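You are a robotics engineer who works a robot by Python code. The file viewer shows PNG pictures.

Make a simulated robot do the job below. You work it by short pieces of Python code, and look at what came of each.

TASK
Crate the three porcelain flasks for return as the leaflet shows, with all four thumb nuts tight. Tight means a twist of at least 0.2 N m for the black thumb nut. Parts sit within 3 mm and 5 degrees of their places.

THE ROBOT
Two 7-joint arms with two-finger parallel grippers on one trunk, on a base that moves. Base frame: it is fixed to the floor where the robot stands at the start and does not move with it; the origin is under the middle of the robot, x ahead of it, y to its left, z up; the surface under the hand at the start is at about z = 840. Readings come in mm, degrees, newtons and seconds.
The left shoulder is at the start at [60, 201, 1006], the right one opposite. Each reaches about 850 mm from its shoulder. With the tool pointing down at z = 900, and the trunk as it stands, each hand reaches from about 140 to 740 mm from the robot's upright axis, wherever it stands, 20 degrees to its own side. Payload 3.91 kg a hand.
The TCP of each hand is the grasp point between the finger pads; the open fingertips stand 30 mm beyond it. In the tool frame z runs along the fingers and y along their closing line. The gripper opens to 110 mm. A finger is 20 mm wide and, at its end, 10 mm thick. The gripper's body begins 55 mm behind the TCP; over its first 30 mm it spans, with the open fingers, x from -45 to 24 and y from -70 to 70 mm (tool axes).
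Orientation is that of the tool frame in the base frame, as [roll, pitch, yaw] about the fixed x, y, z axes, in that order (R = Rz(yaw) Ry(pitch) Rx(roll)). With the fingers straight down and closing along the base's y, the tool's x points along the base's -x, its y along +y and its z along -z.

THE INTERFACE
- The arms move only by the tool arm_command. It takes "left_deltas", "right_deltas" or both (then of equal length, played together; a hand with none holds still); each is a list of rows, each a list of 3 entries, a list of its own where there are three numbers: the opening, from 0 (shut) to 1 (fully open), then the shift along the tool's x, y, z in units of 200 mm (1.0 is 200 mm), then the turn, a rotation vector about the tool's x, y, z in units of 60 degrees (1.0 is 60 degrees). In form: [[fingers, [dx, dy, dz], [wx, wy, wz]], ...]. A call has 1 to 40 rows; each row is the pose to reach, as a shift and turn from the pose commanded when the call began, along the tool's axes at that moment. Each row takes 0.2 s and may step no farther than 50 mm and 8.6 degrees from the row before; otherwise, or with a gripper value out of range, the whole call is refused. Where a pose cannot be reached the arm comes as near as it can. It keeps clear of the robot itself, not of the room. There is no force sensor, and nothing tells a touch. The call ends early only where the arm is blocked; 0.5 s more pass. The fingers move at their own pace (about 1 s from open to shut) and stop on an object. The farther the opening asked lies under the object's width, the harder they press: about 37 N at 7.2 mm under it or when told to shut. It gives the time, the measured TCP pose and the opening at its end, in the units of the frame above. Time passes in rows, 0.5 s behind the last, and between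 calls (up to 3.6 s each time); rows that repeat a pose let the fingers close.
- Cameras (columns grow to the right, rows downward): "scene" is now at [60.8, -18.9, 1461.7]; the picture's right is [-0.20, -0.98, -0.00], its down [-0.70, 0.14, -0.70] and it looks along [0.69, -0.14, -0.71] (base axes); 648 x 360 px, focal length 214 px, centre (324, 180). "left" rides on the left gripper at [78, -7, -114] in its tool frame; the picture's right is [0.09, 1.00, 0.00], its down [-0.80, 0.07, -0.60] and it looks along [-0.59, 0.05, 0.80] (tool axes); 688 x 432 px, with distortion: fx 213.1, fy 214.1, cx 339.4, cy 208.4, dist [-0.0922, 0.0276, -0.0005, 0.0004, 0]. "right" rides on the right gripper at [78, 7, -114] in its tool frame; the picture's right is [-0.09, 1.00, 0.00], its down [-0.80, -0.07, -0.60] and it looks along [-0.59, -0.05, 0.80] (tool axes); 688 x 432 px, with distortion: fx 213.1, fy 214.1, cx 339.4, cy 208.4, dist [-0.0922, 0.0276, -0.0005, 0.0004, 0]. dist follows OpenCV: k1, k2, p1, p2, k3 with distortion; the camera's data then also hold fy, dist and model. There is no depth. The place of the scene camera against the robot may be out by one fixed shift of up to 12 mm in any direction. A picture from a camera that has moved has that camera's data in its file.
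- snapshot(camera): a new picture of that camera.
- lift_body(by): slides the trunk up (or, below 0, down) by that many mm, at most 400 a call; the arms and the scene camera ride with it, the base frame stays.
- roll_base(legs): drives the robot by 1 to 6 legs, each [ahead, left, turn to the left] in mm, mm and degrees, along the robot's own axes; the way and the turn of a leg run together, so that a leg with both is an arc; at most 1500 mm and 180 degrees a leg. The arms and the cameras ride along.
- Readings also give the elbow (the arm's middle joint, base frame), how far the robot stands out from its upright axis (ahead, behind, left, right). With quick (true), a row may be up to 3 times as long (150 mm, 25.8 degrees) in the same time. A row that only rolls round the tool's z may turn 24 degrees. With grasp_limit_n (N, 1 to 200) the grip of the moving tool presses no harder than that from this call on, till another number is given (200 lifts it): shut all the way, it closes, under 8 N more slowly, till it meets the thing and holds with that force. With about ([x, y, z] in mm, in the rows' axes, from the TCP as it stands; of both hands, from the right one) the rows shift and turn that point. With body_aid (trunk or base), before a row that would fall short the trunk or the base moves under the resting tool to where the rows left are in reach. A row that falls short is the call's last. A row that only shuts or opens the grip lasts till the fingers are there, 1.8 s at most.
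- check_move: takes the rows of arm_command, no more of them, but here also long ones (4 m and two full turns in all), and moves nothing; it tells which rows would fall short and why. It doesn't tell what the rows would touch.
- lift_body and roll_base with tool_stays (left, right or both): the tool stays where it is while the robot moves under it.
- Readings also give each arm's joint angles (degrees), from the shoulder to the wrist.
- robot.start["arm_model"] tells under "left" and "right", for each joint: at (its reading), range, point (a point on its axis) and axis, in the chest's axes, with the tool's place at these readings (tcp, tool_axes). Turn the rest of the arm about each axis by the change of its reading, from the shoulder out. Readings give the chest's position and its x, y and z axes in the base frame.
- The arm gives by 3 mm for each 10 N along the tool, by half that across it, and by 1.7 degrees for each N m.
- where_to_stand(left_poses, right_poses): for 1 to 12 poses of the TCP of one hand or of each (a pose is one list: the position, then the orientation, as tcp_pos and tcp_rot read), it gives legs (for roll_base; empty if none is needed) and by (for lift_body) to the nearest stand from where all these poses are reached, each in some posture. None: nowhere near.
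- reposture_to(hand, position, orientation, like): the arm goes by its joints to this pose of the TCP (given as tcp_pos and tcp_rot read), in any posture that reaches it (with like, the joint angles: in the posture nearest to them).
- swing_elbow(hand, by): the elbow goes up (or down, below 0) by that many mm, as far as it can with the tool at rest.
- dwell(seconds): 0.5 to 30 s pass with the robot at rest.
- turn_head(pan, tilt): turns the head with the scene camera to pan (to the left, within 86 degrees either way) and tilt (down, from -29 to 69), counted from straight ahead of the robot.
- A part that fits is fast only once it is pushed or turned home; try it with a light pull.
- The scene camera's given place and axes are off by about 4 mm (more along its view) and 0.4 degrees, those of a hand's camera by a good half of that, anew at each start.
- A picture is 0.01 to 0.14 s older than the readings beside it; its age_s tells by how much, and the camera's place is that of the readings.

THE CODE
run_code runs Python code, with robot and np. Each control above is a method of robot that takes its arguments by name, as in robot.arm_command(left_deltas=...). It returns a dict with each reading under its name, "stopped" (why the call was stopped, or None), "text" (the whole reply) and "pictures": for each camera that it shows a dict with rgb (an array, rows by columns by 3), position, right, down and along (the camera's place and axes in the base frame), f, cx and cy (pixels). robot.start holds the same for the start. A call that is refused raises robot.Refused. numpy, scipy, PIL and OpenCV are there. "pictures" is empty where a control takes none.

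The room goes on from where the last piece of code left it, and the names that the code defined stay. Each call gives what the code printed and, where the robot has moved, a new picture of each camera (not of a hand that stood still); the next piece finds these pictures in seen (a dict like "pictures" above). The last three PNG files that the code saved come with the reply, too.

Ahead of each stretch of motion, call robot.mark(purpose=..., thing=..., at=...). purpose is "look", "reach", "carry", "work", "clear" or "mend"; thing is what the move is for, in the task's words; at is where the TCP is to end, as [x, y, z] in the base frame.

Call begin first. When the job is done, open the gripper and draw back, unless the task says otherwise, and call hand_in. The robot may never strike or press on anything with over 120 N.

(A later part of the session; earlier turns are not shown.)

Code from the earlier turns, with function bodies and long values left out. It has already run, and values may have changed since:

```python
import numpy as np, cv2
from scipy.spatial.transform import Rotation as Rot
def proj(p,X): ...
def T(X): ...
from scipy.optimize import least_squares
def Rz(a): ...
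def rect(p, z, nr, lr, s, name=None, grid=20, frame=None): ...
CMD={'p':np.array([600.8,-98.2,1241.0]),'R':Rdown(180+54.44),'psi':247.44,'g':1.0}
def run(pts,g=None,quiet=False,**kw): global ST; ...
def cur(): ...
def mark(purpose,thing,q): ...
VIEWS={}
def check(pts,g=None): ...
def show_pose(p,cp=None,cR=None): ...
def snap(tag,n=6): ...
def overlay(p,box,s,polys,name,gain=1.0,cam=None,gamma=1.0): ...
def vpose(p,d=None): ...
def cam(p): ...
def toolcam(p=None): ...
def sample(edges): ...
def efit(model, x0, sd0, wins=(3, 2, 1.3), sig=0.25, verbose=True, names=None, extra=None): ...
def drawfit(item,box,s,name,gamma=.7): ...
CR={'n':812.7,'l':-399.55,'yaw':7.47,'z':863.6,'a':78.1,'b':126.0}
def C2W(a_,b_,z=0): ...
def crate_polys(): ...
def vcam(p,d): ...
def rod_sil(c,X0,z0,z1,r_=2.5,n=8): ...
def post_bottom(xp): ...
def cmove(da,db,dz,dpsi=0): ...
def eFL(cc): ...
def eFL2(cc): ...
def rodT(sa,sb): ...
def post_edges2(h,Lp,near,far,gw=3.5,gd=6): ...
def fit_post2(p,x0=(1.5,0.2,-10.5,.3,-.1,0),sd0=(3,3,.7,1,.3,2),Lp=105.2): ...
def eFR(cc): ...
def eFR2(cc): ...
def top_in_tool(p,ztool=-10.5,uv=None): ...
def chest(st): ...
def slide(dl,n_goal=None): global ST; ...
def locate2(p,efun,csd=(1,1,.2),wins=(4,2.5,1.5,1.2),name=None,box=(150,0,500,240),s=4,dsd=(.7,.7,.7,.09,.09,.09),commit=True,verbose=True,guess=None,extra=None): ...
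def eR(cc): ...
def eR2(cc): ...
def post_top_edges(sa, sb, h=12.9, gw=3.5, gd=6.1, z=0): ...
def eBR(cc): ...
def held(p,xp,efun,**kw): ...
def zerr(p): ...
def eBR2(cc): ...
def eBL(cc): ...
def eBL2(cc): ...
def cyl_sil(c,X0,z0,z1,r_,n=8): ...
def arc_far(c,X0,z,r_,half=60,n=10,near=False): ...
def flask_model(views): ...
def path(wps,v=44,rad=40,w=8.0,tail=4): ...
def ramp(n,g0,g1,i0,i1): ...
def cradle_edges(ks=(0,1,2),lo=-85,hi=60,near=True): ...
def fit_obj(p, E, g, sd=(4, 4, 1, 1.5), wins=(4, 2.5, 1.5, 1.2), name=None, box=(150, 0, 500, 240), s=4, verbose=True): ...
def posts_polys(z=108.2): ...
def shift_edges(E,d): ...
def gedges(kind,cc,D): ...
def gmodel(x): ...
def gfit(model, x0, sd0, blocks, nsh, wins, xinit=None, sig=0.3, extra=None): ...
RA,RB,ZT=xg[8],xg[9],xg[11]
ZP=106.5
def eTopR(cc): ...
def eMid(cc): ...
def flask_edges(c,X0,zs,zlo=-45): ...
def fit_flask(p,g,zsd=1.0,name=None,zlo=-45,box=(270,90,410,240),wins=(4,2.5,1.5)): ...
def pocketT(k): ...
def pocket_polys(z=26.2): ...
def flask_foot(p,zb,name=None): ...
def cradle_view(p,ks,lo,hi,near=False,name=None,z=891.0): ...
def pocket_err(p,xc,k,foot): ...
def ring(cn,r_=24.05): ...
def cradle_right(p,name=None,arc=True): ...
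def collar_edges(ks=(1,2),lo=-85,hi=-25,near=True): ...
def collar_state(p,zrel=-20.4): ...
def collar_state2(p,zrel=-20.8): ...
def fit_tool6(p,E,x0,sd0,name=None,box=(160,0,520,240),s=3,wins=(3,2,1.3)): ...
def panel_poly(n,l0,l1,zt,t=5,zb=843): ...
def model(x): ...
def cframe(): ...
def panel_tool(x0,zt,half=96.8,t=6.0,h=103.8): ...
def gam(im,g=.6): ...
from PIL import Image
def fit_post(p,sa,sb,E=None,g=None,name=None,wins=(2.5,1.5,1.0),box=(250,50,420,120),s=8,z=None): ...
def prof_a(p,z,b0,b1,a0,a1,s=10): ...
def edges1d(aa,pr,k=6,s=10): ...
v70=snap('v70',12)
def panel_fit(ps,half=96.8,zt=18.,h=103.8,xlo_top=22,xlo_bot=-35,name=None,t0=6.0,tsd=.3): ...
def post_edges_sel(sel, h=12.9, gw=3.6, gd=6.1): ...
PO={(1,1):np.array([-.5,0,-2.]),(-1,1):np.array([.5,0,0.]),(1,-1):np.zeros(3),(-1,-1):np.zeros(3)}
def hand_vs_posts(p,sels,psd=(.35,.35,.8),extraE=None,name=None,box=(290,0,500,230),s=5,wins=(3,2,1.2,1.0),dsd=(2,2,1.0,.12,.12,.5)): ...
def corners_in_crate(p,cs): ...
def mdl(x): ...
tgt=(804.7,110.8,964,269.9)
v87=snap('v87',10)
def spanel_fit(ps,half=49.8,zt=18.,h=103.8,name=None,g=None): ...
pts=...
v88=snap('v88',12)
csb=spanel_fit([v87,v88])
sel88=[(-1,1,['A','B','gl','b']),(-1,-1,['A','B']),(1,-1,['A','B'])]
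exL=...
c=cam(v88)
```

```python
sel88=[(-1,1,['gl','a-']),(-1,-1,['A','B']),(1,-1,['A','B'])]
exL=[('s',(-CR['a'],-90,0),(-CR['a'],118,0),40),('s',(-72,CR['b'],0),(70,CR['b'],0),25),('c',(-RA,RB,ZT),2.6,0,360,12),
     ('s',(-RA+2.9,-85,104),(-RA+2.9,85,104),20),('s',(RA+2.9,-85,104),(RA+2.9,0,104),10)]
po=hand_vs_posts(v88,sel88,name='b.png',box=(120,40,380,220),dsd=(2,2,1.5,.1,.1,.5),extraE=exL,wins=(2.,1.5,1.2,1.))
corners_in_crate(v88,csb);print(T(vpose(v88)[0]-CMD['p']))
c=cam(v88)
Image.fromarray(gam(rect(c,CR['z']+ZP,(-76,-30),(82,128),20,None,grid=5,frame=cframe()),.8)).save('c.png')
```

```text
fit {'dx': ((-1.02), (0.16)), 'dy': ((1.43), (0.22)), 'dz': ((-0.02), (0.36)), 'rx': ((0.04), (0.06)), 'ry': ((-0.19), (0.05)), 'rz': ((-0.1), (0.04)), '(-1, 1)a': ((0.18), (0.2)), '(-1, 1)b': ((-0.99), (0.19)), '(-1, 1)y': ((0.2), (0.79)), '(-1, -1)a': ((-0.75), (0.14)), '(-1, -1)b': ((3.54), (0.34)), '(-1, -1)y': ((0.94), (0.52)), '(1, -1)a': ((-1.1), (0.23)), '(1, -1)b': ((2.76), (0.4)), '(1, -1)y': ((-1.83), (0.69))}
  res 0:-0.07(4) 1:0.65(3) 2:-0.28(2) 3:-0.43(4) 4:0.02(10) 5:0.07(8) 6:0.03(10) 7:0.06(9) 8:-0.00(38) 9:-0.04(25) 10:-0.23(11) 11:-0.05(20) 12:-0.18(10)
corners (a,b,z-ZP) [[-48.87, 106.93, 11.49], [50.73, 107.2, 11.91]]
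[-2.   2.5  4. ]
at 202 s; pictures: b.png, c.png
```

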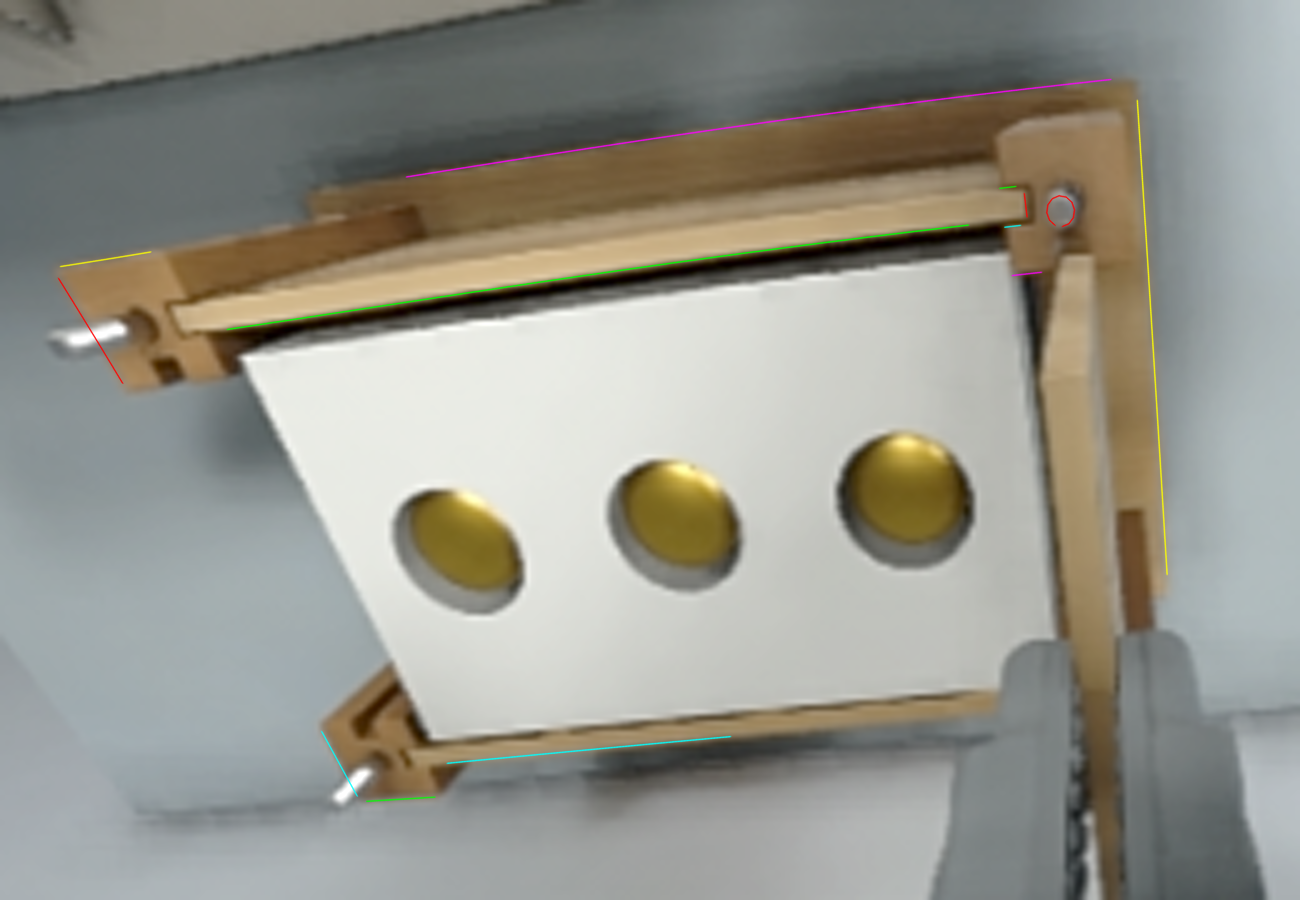

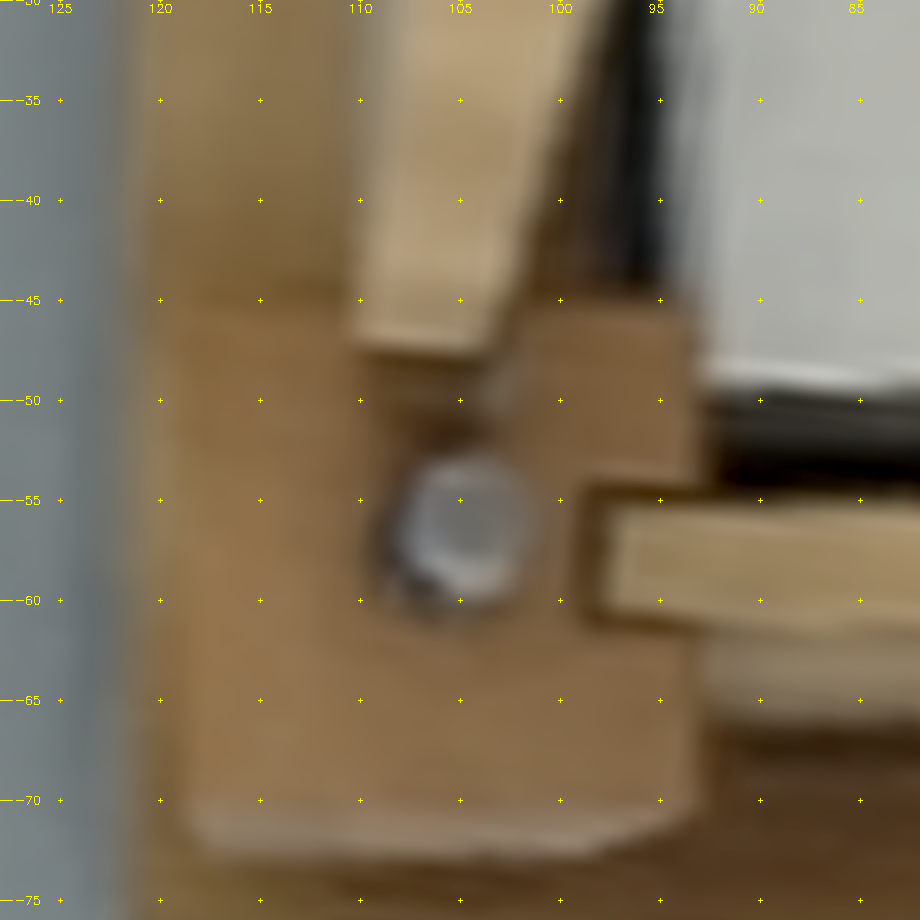

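```python
q=cur()
run(path([(q[0]-.5,q[1]-1.3,q[2]-8.3,q[3])],v=6,tail=1))
v89=snap('v89',12)
sel88=[(-1,1,['gl','a-'])]
po=hand_vs_posts(v89,sel88,name=None,box=(120,40,380,220),dsd=(2,2,1.0,.1,.1,.5),extraE=exL,wins=(2.,1.5,1.2,1.))
corners_in_crate(v89,csb);print(T(vpose(v89)[0]-CMD['p']))
c=cam(v89)
Image.fromarray(gam(rect(c,CR['z']+ZP,(-76,-30),(82,128),20,None,grid=5,frame=cframe()),.8)).save('c.png')
```

```text
t 202.7 stopped None cmd [ 792.5 -303.1 1092.7] 179.8 meas-cmd [-3.3  0.1  4.2] rot [0.0, 0.2, 0.0] w 4.8 
  q [50.4, 36.1, -80.4, 72.6, 47.0, 81.4, -55.0] elbow [ 613.4  -50.8 1347. ] chest z 1144.1
fit {'dx': ((-0.42), (0.15)), 'dy': ((2.19), (0.26)), 'dz': ((-2.14), (0.35)), 'rx': ((-0.15), (0.07)), 'ry': ((-0.12), (0.04)), 'rz': ((-0.07), (0.03)), '(-1, 1)a': ((0.52), (0.21)), '(-1, 1)b': ((-0.32), (0.19)), '(-1, 1)y': ((0.17), (0.79))}
  res 0:-0.06(3) 1:0.34(3) 2:-0.35(2) 3:-0.28(3) 4:-0.01(40) 5:0.05(25) 6:0.10(12) 7:-0.03(20) 8:-0.02(10)
corners (a,b,z-ZP) [[-51.12, 105.04, 1.25], [48.48, 105.36, 1.58]]
[-3.7  2.4  2.1]
at 203 s; pictures: scene, right, c.png
```

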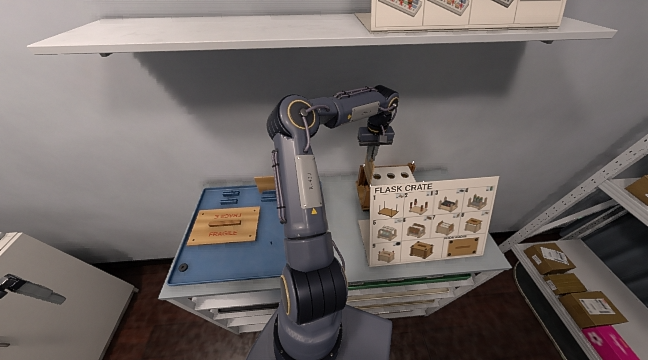

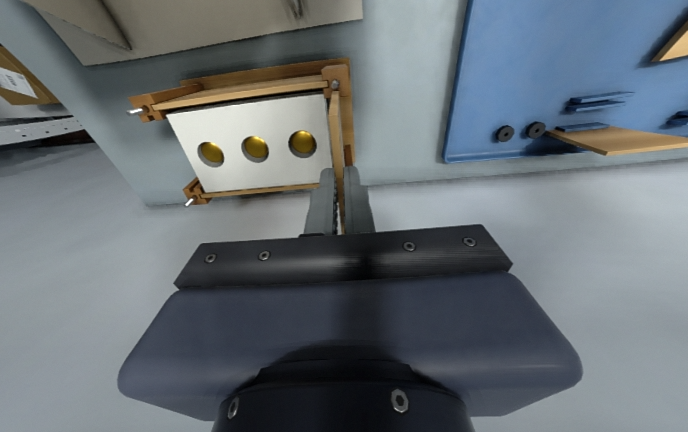

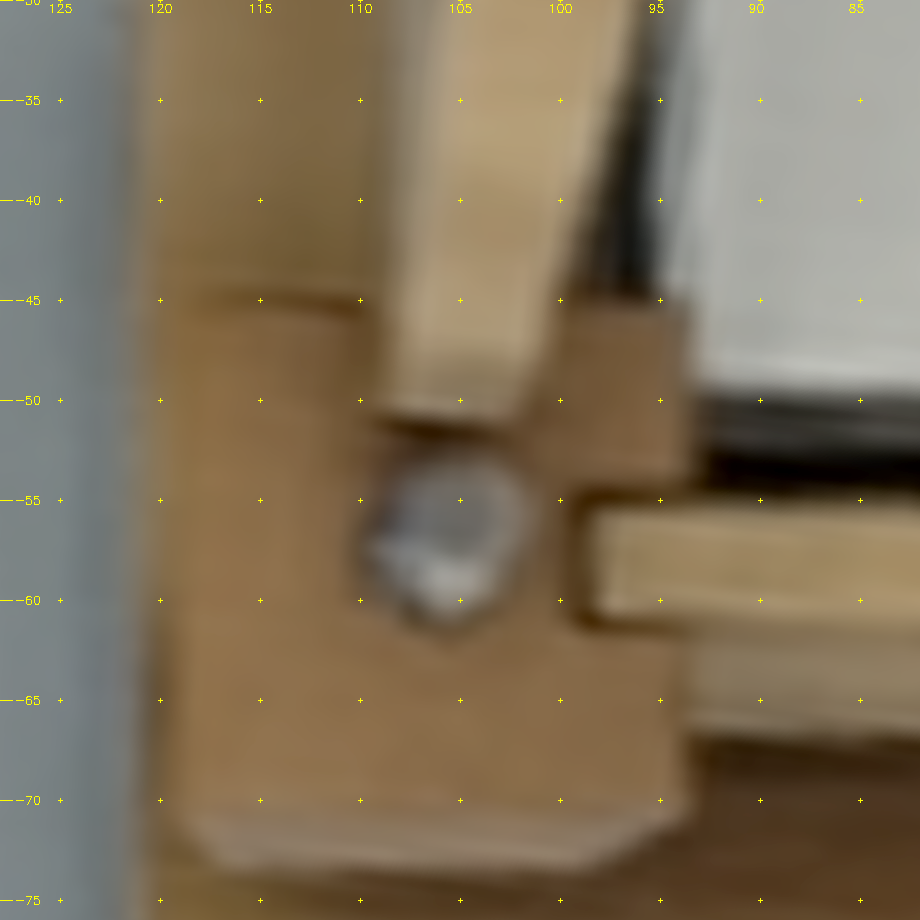

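```python
q=cur()
run([q+np.array(d) for d in[(1.3,.8,-.5,0),(1.4,.85,-2.5,0),(1.4,.85,-4.5,0),(1.4,.85,-6.0,0)]])
v90=snap('v90',12)
po=hand_vs_posts(v90,sel88,name=None,box=(120,40,380,220),dsd=(2,2,2.0,.1,.1,.5),extraE=exL,wins=(2.,1.5,1.2,1.))
corners_in_crate(v90,csb);print(T(vpose(v90)[0]-CMD['p']),zerr(v90))
i1=overlay(v89,(305,60,365,130),11,panel_tool(-.4,18,49.8),None,cam=toolcam(v70),gamma=.8)
i2=overlay(v90,(305,60,365,130),11,panel_tool(-.4,18,49.8),None,cam=toolcam(v70),gamma=.8)
Image.fromarray(np.hstack([i1,i2])).save('a.png')
```

```text
t 203.7 stopped None cmd [ 793.9 -302.3 1086.7] 179.8 meas-cmd [-2.1  1.3  4.2] rot [0.0, 0.2, 0.0] w 4.8 
  q [50.5, 36.6, -79.8, 73.0, 47.3, 80.6, -54.9] elbow [ 611.9  -47.1 1347.2] chest z 1144.1
fit {'dx': ((-0.15), (0.16)), 'dy': ((1.49), (0.27)), 'dz': ((-2.06), (0.33)), 'rx': ((0.07), (0.07)), 'ry': ((-0.18), (0.05)), 'rz': ((-0.1), (0.04)), '(-1, 1)a': ((-0.11), (0.18)), '(-1, 1)b': ((0.92), (0.24)), '(-1, 1)y': ((-0.05), (0.78))}
  res 0:0.09(2) 1:0.70(3) 2:-0.22(2) 3:-0.24(4) 4:0.03(39) 5:-0.00(25) 6:-0.23(9) 7:-0.00(20) 8:-0.01(10)
corners (a,b,z-ZP) [[-48.88, 106.27, -4.95], [50.72, 106.61, -4.47]]
[-3.   2.3  1.9] 3.99362094888761
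at 204 s; pictures: scene, right, a.png
```

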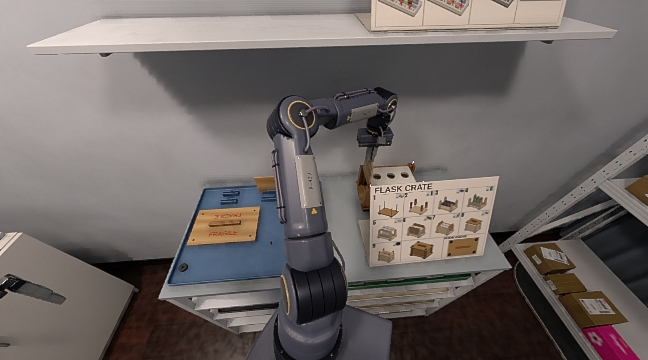

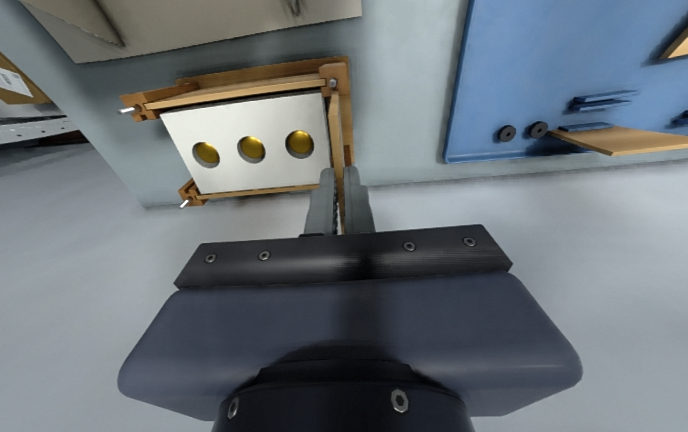

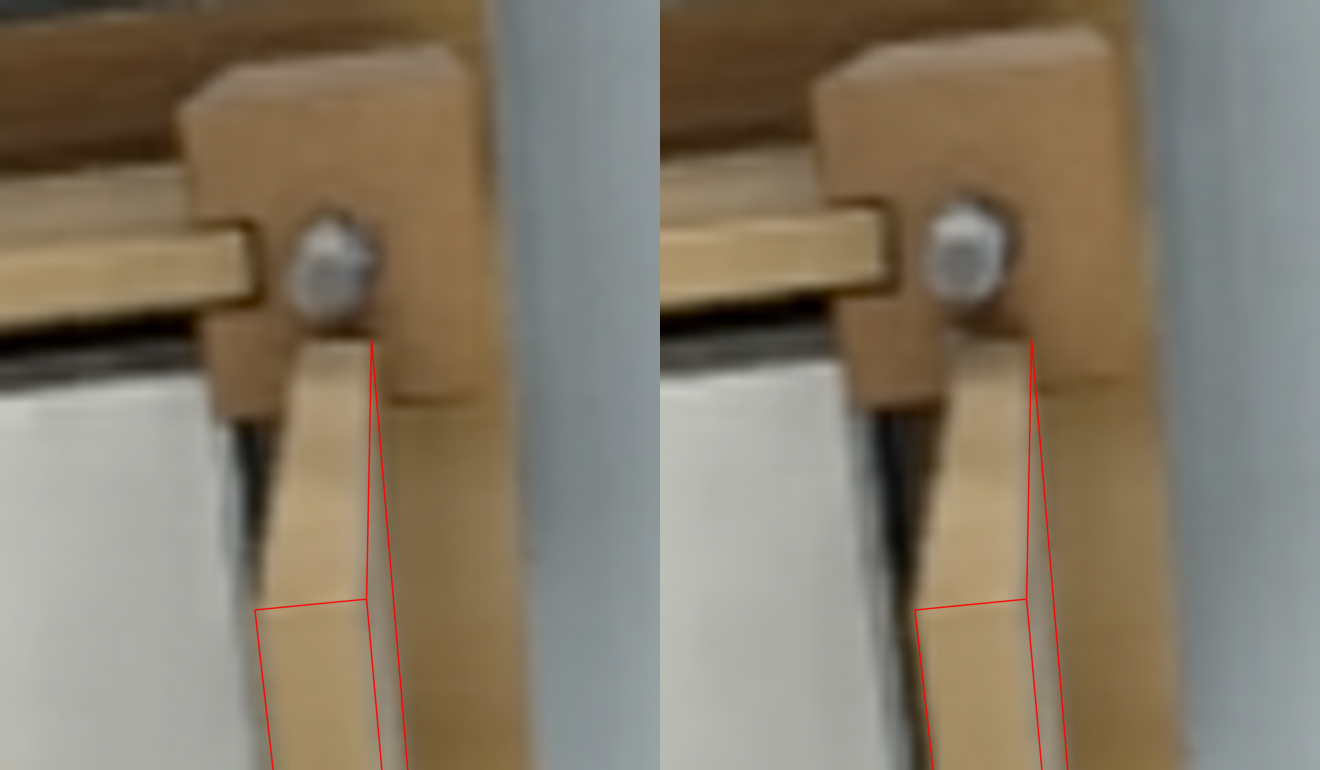

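```python
run(path([(793.3,-302.6,1072,179.8)],v=8,tail=1))
v91=snap('v91',6);e=zerr(v91);print(e)
x=spanel_fit([v91])
i1=overlay(v91,(305,60,365,130),11,panel_tool(-.4,18,49.8),None,cam=toolcam(v70),gamma=.8)
ok=e<5.5 and abs(x[0,0]-49.6)<1.5
if ok:
    run(path([(793.3,-302.4,995.3,179.8)],v=18,tail=2))
    v92=snap('v92',4);e=zerr(v92);print(e)
    if e<5.5:
        q=cur();mark('clear','short wall panel',q)
        run([q],g=0.22)
    v93=snap('v93',8)
    overlay(v93,(160,0,460,240),4,panel_tool(-.4,29.5,49.8),'a.png',cam=toolcam(v70),gamma=.8)
else: Image.fromarray(i1).save('a.png')
```

```text
t 205.0 stopped None cmd [ 793.3 -302.6 1072. ] 179.8 meas-cmd [-3.7  0.9  2.7] rot [0.0, 0.2, 0.0] w 4.8 
  q [50.7, 38.4, -80.1, 74.4, 49.3, 79.3, -56.3] elbow [ 619.6  -45.3 1339.3] chest z 1144.0
2.9316517861670945
fit {'x0': ((-0.61), (0.08)), 'y0': ((-0.1), (0.09)), 'rx': ((0.02), (0.08)), 'ry': ((0.27), (0.1)), 'rz': ((-0.37), (0.13)), 't': ((5.6), (0.17))}
  res 0:0.03(20) 1:-0.03(30) 2:0.07(5) 3:0.04(2) 4:-0.01(13)
bottom corners (tool) [[49.68, -0.46, 121.56], [-49.92, 0.18, 122.03]]
t 206.7 stopped None cmd [ 793.3 -302.4  995.3] 179.8 meas-cmd [-2.   1.2  2.4] rot [0.0, 0.2, 0.0] w 4.8 
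  q [54.1, 44.9, -74.3, 78.4, 55.0, 71.1, -59.6] elbow [ 638.2  -47.7 1305.6] chest z 1145.8
1.7682375449453502
t 207.5 stopped None cmd [ 793.3 -302.4  995.3] 179.8 meas-cmd [-2.2  2.3  2.1] rot [-0.5, 0.0, 0.1] w 23.2 
  q [54.1, 44.9, -74.1, 78.2, 55.0, 71.5, -59.4] elbow [ 638.   -49.6 1302. ] chest z 1146.4
at 208 s; pictures: scene, right, a.png
```

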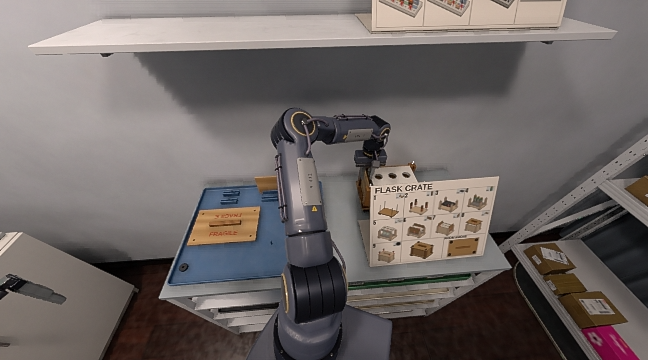

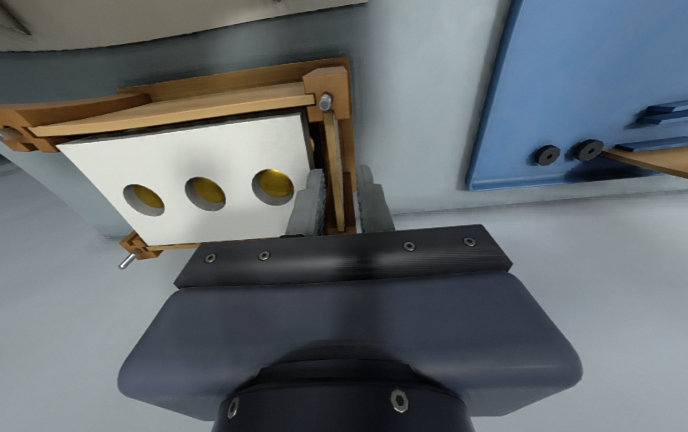

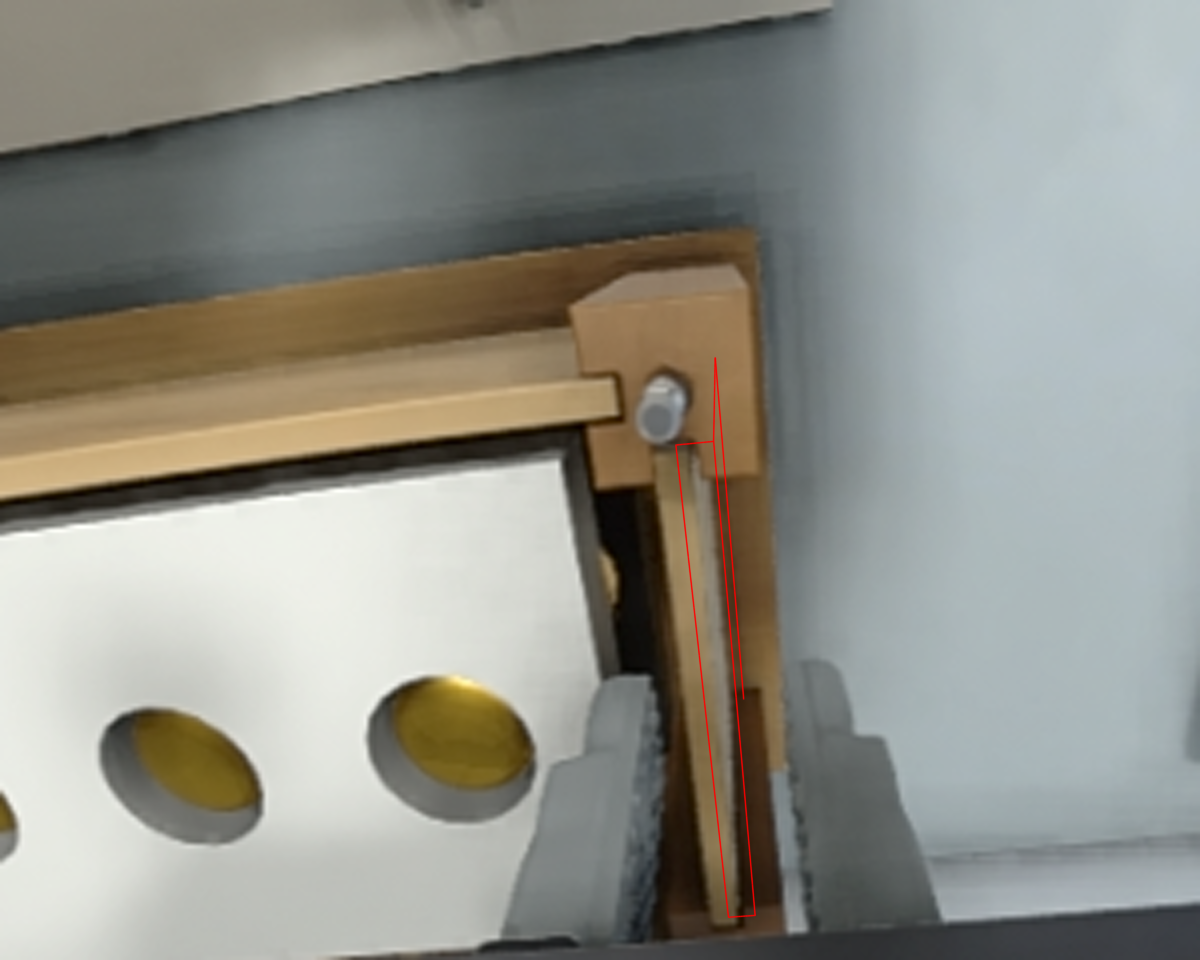

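```python
Image.fromarray(np.vstack([overlay(v92,(0,40,400,280),3,[],None,gamma=.8),overlay(v93,(0,40,400,280),3,[],None,gamma=.8)])).save('a.png')
Image.fromarray(np.vstack([rect(cam(p),966.5,(-80,80),(-130,130),4,None,grid=20,frame=cframe()) for p in(v92,v93)])).save('b.png')
show_pose(v92);show_pose(v93)
```

```text
cam-derived tcp-cmd [-1.  -0.9  1.1] rotvec(n,l,z) [-0.03, -0.18, -0.13]
cam-derived tcp-cmd [-1.4  2.7  1.6] rotvec(n,l,z) [0.3, -0.07, -0.07]
at 208 s; pictures: a.png, b.png
```

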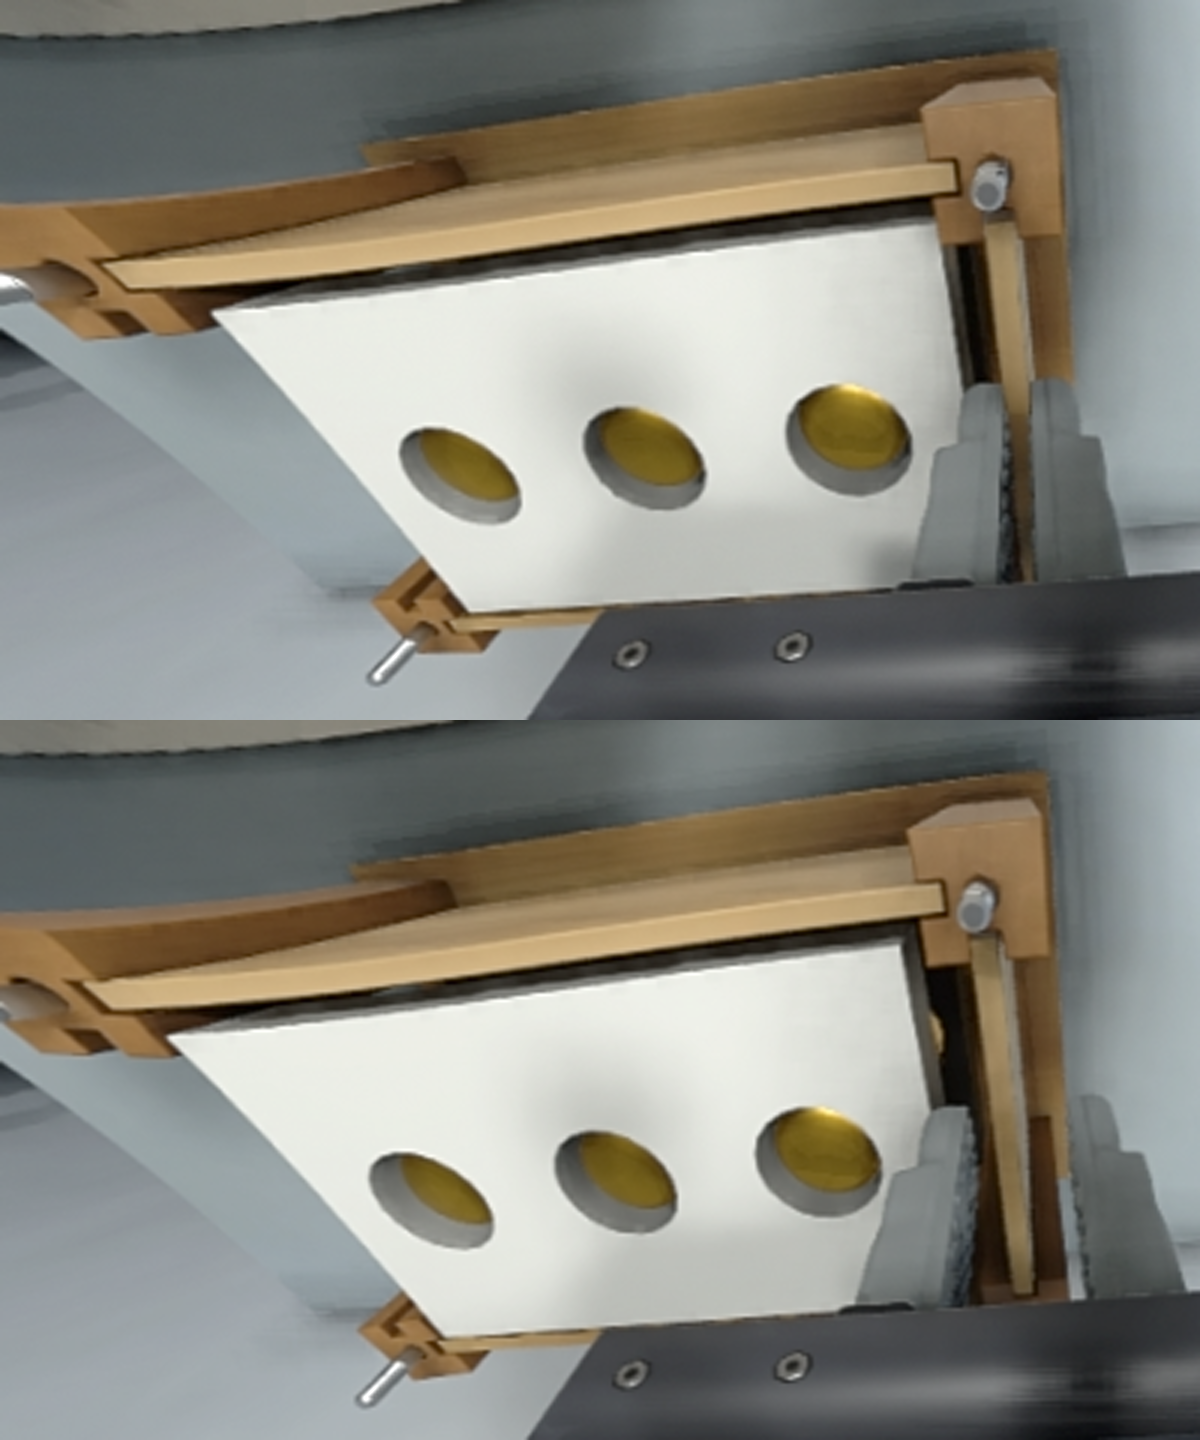

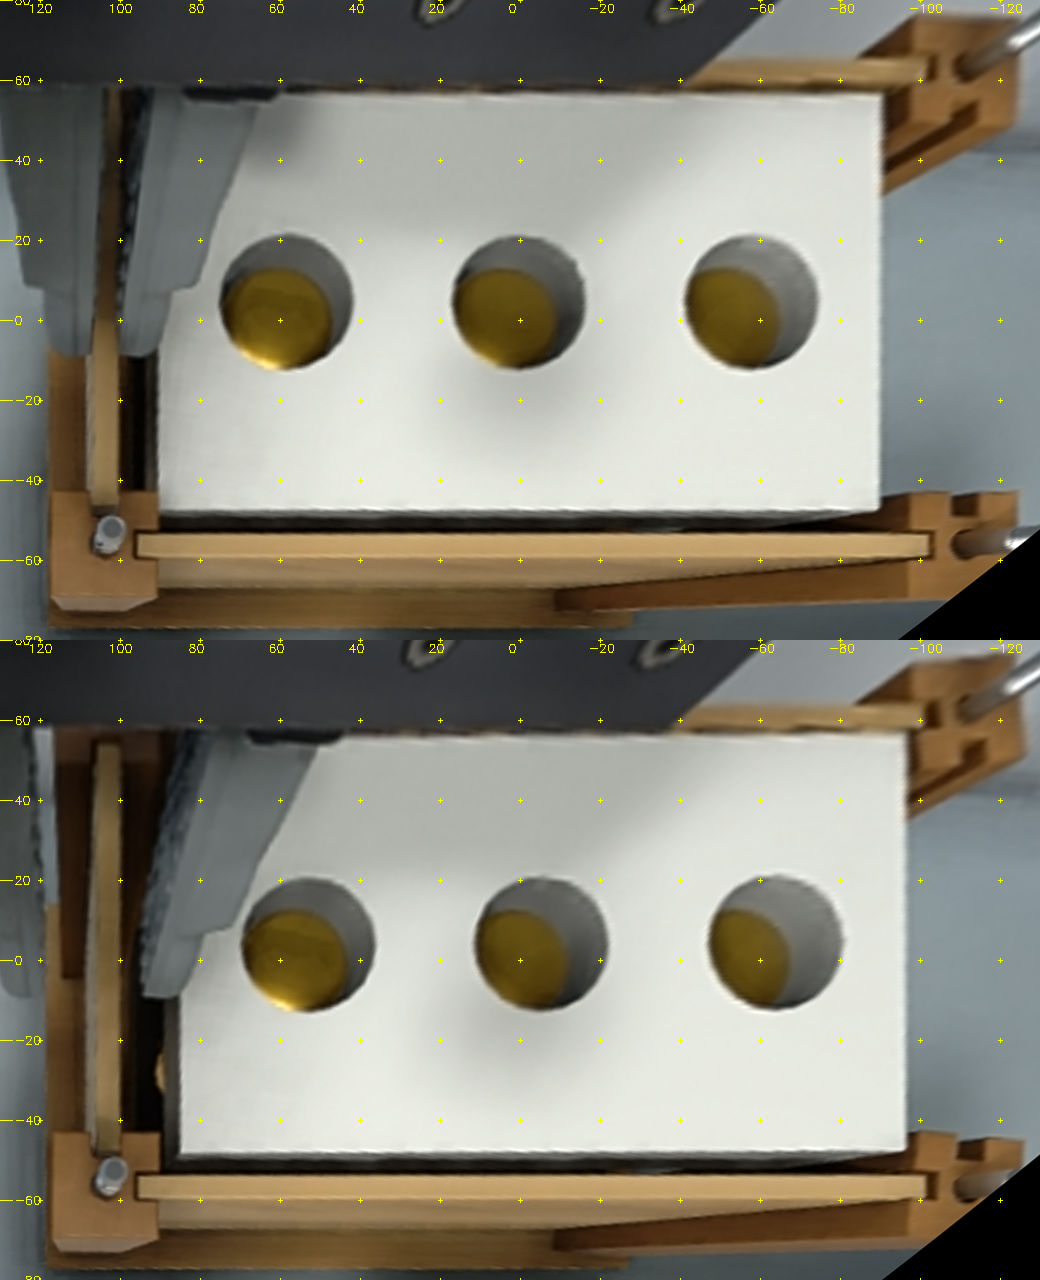

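```python
q=cur();mark('clear','short wall panel',(q[0],q[1],1046))
run([q]+path([(q[0],q[1],1046,q[3])],v=20,tail=1),g=0.12)
v94=snap('v94',12)
overlay(v94,(60,30,400,240),4,[],'a.png',gamma=.8)
rect(cam(v94),968,(-80,80),(-130,130),5,'b.png',grid=20,frame=cframe())
```

```text
t 209.8 stopped None cmd [ 793.3 -302.4 1046. ] 179.8 meas-cmd [-3.9 -0.2  3.4] rot [0.2, 0.3, -0.1] w 13.1 
  q [51.6, 39.8, -77.4, 76.3, 50.1, 75.5, -56.9] elbow [ 622.3  -48.2 1328.6] chest z 1144.8
at 210 s; pictures: scene, right, a.png, b.png
```

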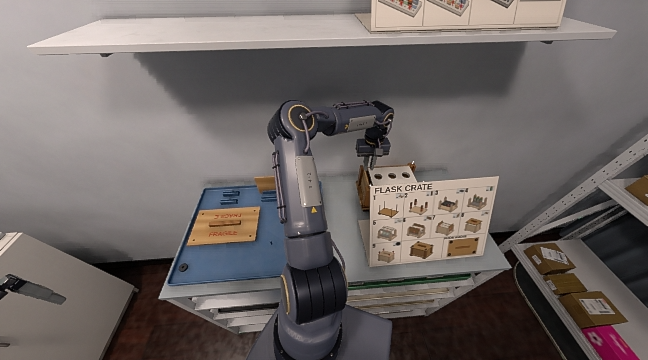

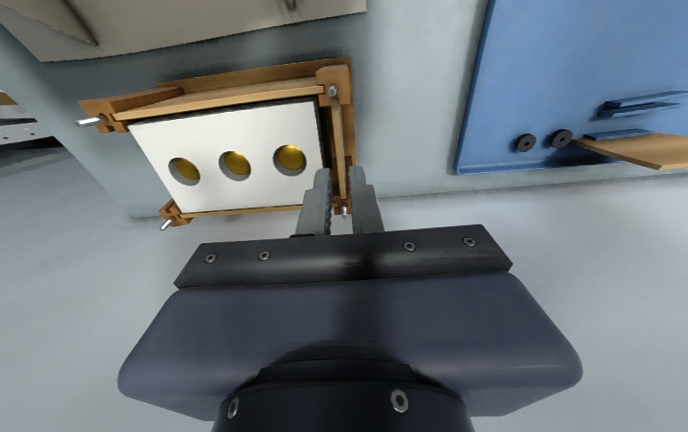

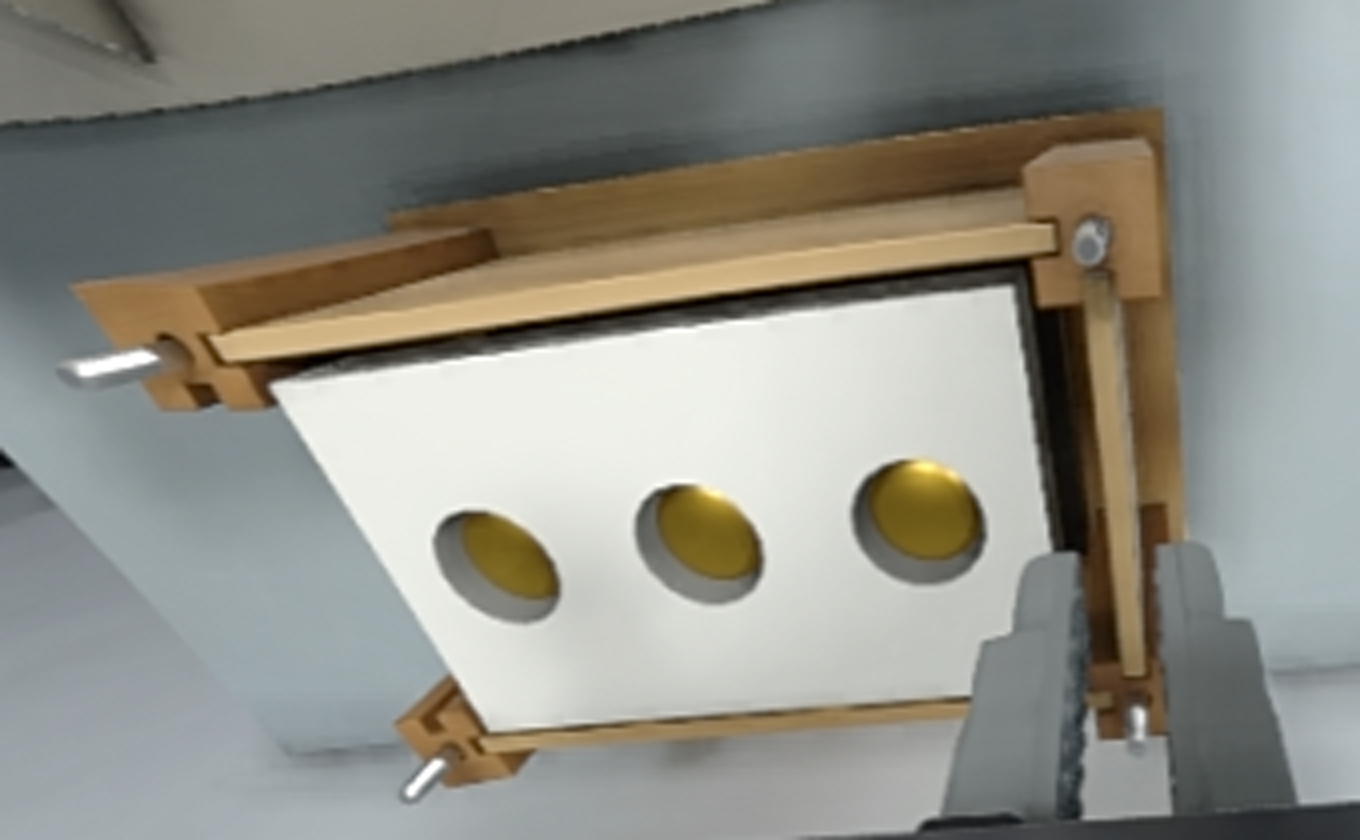

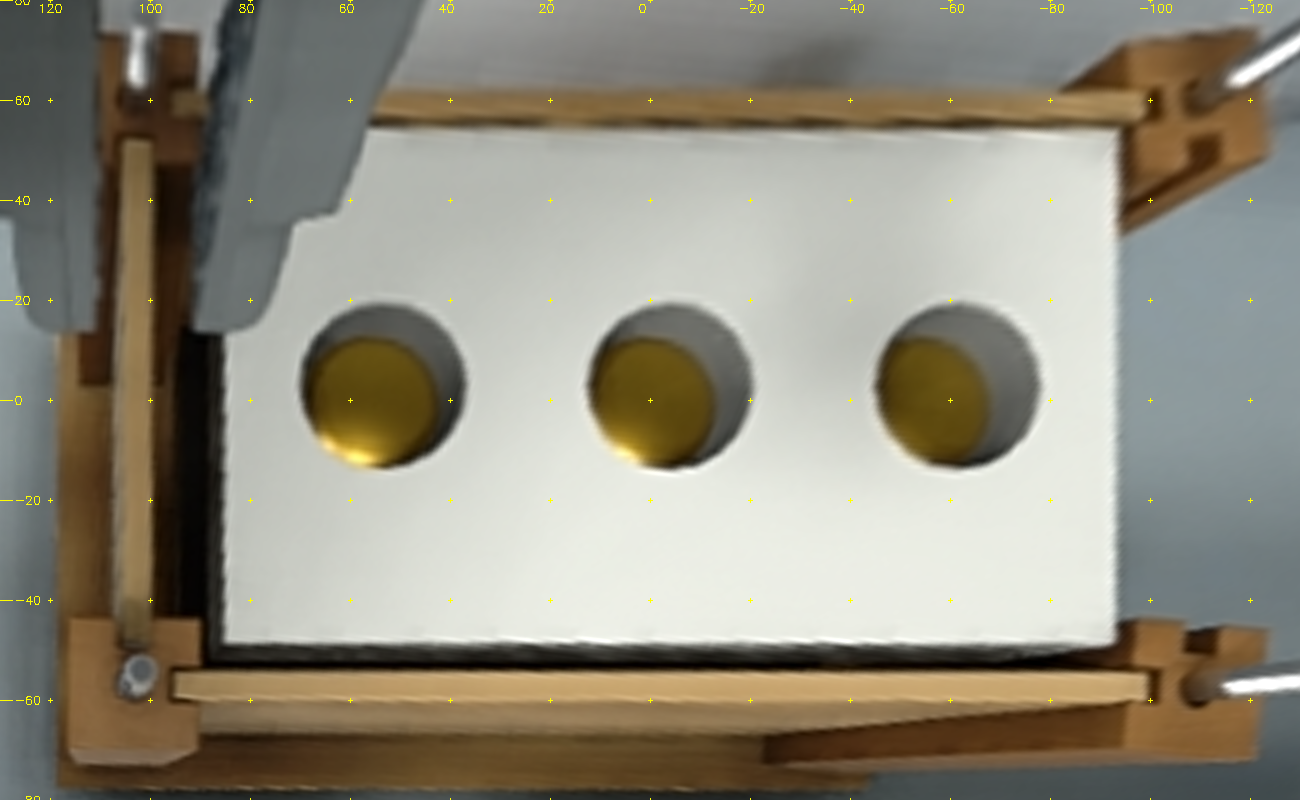

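```python
c=cam(v94)
ims=[gam(rect(c,CR['z']+ZT,(sa*58-12,sa*58+12),(sb*105-12,sb*105+12),15,None,grid=5,frame=cframe()),.9) for sa,sb in[(1,1),(-1,1),(1,-1),(-1,-1)]]
im1=np.hstack(ims)
ims=[gam(rect(c,CR['z']+ZP,(sa*58-20,sa*58+20),(sb*105-20,sb*105+20),9,None,grid=10,frame=cframe()),.7) for sa,sb in[(1,1),(-1,1),(1,-1),(-1,-1)]]
Image.fromarray(np.vstack([im1,np.hstack(ims)])).save('a.png')
print(T(vpose(v94)[0]-CMD['p']))
for k in ['v60','v61','v62','v63','v64','v65','v66']: print(k,T(VIEWS[k]['cp']),VIEWS[k]['st']['right_gripper_width'])
```

```text
[-2.8 -0.2  2.7]
v60 [535.5 250.1 885.5] 103.0
v61 [ 793.4 -406.2 1021. ] 102.8
v62 [ 791.4 -405.  1008. ] 102.8
v63 [ 792.4 -405.3  992. ] 102.8
v64 [ 792.4 -405.3  984.5] 102.8
v65 [ 792.4 -405.3  984.5] 110.0
v66 [ 792.4 -355.3 1058. ] 90.2
at 210 s; pictures: a.png
```

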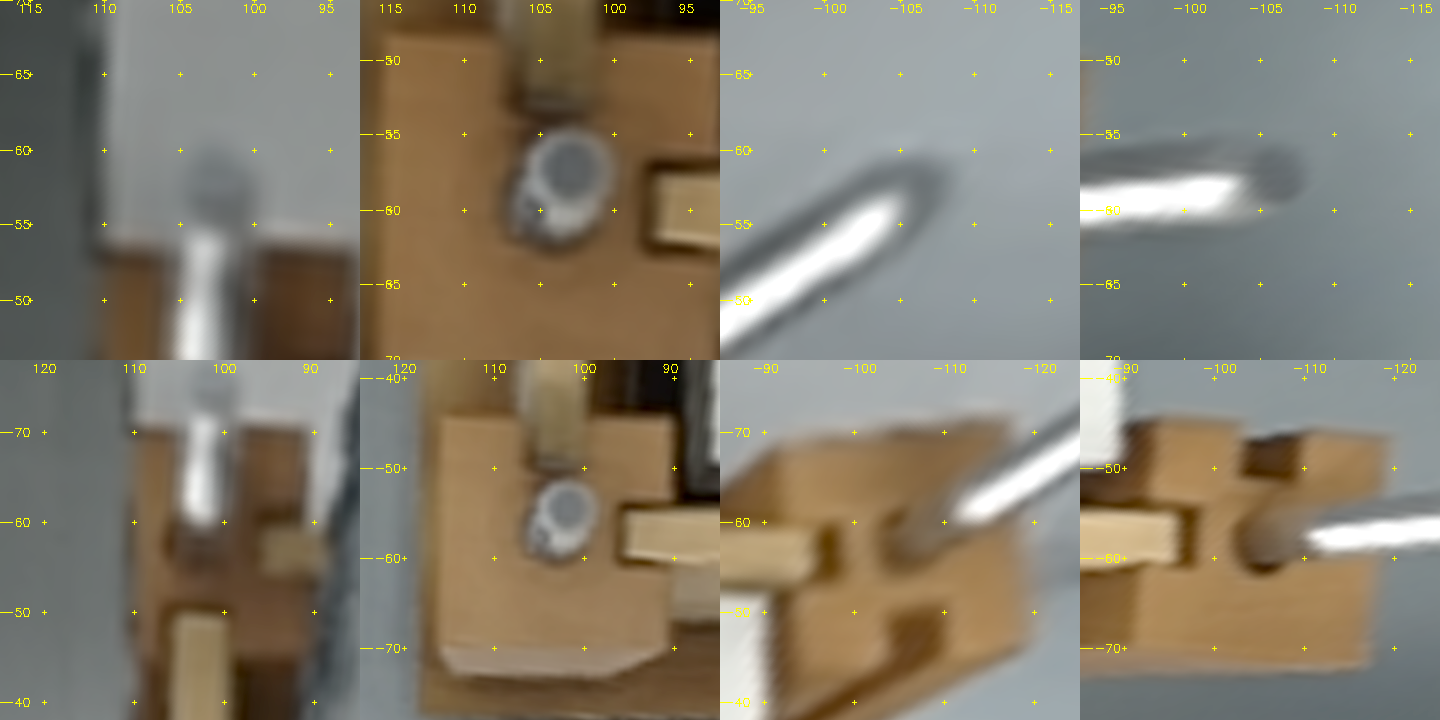

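```python
def fit_cam_pts(p,pts,E=None,dsd=(2,2,2,.12,.12,.4),psig=.3,name=None,box=(60,30,400,240),s=4,wins=(2.5,1.5,1.2)):
    # pts: list of (crate xyz, pixel)
    Xp=np.array([C2W(*a) for a,b in pts]);U=np.array([b for a,b in pts])
    X,Tn,ID=sample(E);M=Rz(CR['yaw']-13);X=X@M.T+C2W(0,0,0);Tn=Tn@M.T
    model=lambda x:[(vcam(p,x),X,Tn,ID)]
    ex=lambda x:((proj(vcam(p,x),Xp)-U)/psig).ravel()
    x0=least_squares(lambda x:np.r_[ex(x),x/np.array(dsd)],np.zeros(6)).x
    x=efit(model,x0,dsd,wins=wins,names='dx dy dz rx ry rz'.split(),extra=ex)
    print('pt res',np.round(ex(x)*psig,2));p['d']=x
    if name: drawfit(model(x)[0],box,s,name)
v94.pop('d',None);c=cam(v94)
tips=[((sa*RA,sb*RB,ZT),proj(c,C2W(a,b,ZT))[0]) for (sa,sb),(a,b) in zip([(1,1),(-1,1),(1,-1),(-1,-1)],[(57.6,102.4),(-57.3,103.0),(57.3,-106.0),(-57.7,-106.0)])]
fit_cam_pts(v94,tips,[('s',(-CR['a'],-110,0),(-CR['a'],118,0),16),('s',(-72,CR['b'],0),(70,CR['b'],0),10)],psig=.15)
print(T(vpose(v94)[0]-CMD['p']))
c=cam(v94)
def fit_collar(p,g=(2,-2,102,0),name=None,E=None,box=(60,30,400,240)):
    c=cam(p);a_,b_=52.15,89.85
    E=E or [('s',(-a_,-85,0),(-a_,85,0),30),('s',(a_,-85,0),(a_,45,0),20),('s',(-a_+4,-b_,0),(a_-4,-b_,0),20),('s',(-a_+4,b_,0),(5,b_,0),14)]+[('c',(0,(1-k)*57.9,0),16.3,0,360,24) for k in range(3)]
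    X,Tn,ID=sample(E)
    def model(x):
        M=Rz(CR['yaw']-13+x[3]);return [(c,X@M.T+C2W(*x[:3]),Tn@M.T,ID)]
    x=efit(model,g,[3,3,3,1],names='a b z yaw'.split(),wins=(3,2,1.2))
    if name: drawfit(model(x)[0],box,4,name)
    return x
fit_collar(v94,name='a.png')
E1=post_edges_sel((-1,-1,['A','B','a','gs']));x1,im1=fit_post(v94,-1,-1,E=E1,g=[-57.9,-105.2,-4.4],box=(70,90,140,140),s=9,wins=(1.5,1.))
E2=post_edges_sel((1,-1,['A','B','a+','gs']));x2,im2=fit_post(v94,1,-1,E=E2,g=[57.9,-105.2,6],box=(140,190,210,240),s=9,wins=(1.5,1.))
Image.fromarray(np.hstack([im1,im2])).save('b.png')
rect(cam(v94),CR['z']+ZP,(-80,80),(-130,130),5,'c.png',grid=20,frame=cframe())
```

```text
fit {'dx': ((-0.35), (0.12)), 'dy': ((2.61), (0.14)), 'dz': ((1.16), (0.18)), 'rx': ((-0.08), (0.05)), 'ry': ((-0.16), (0.04)), 'rz': ((0.11), (0.03))}
  res 0:0.01(16) 1:0.03(9)
pt res [ 0.3 -0.  -0.   0.   0.  -0.2 -0.1 -0. ]
[-3.8  2.3  3.9]
fit {'a': ((2.99), (0.05)), 'b': ((-2.63), (0.08)), 'z': ((102.73), (0.1)), 'yaw': ((-0.04), (0.05))}
  res 0:-0.13(30) 1:0.26(20) 2:-0.01(20) 3:0.09(14) 4:-0.30(24) 5:-0.24(24) 6:-0.27(24)
fit {'a': ((-58.35), (0.1)), 'b': ((-104.31), (0.09)), 'yaw': ((-5.72), (0.52))}
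  res 0:0.67(6) 1:-0.01(10) 2:0.45(4) 3:-0.29(4) 4:-0.10(4) 5:0.26(3) 6:-0.21(3)
fit {'a': ((58.31), (0.12)), 'b': ((-105.23), (0.18)), 'yaw': ((4.04), (0.98))}
  res 0:-0.22(10) 1:0.08(10) 2:-0.31(3) 3:0.13(4) 4:-0.15(3) 5:0.24(3)
at 210 s; pictures: a.png, b.png, c.png
```

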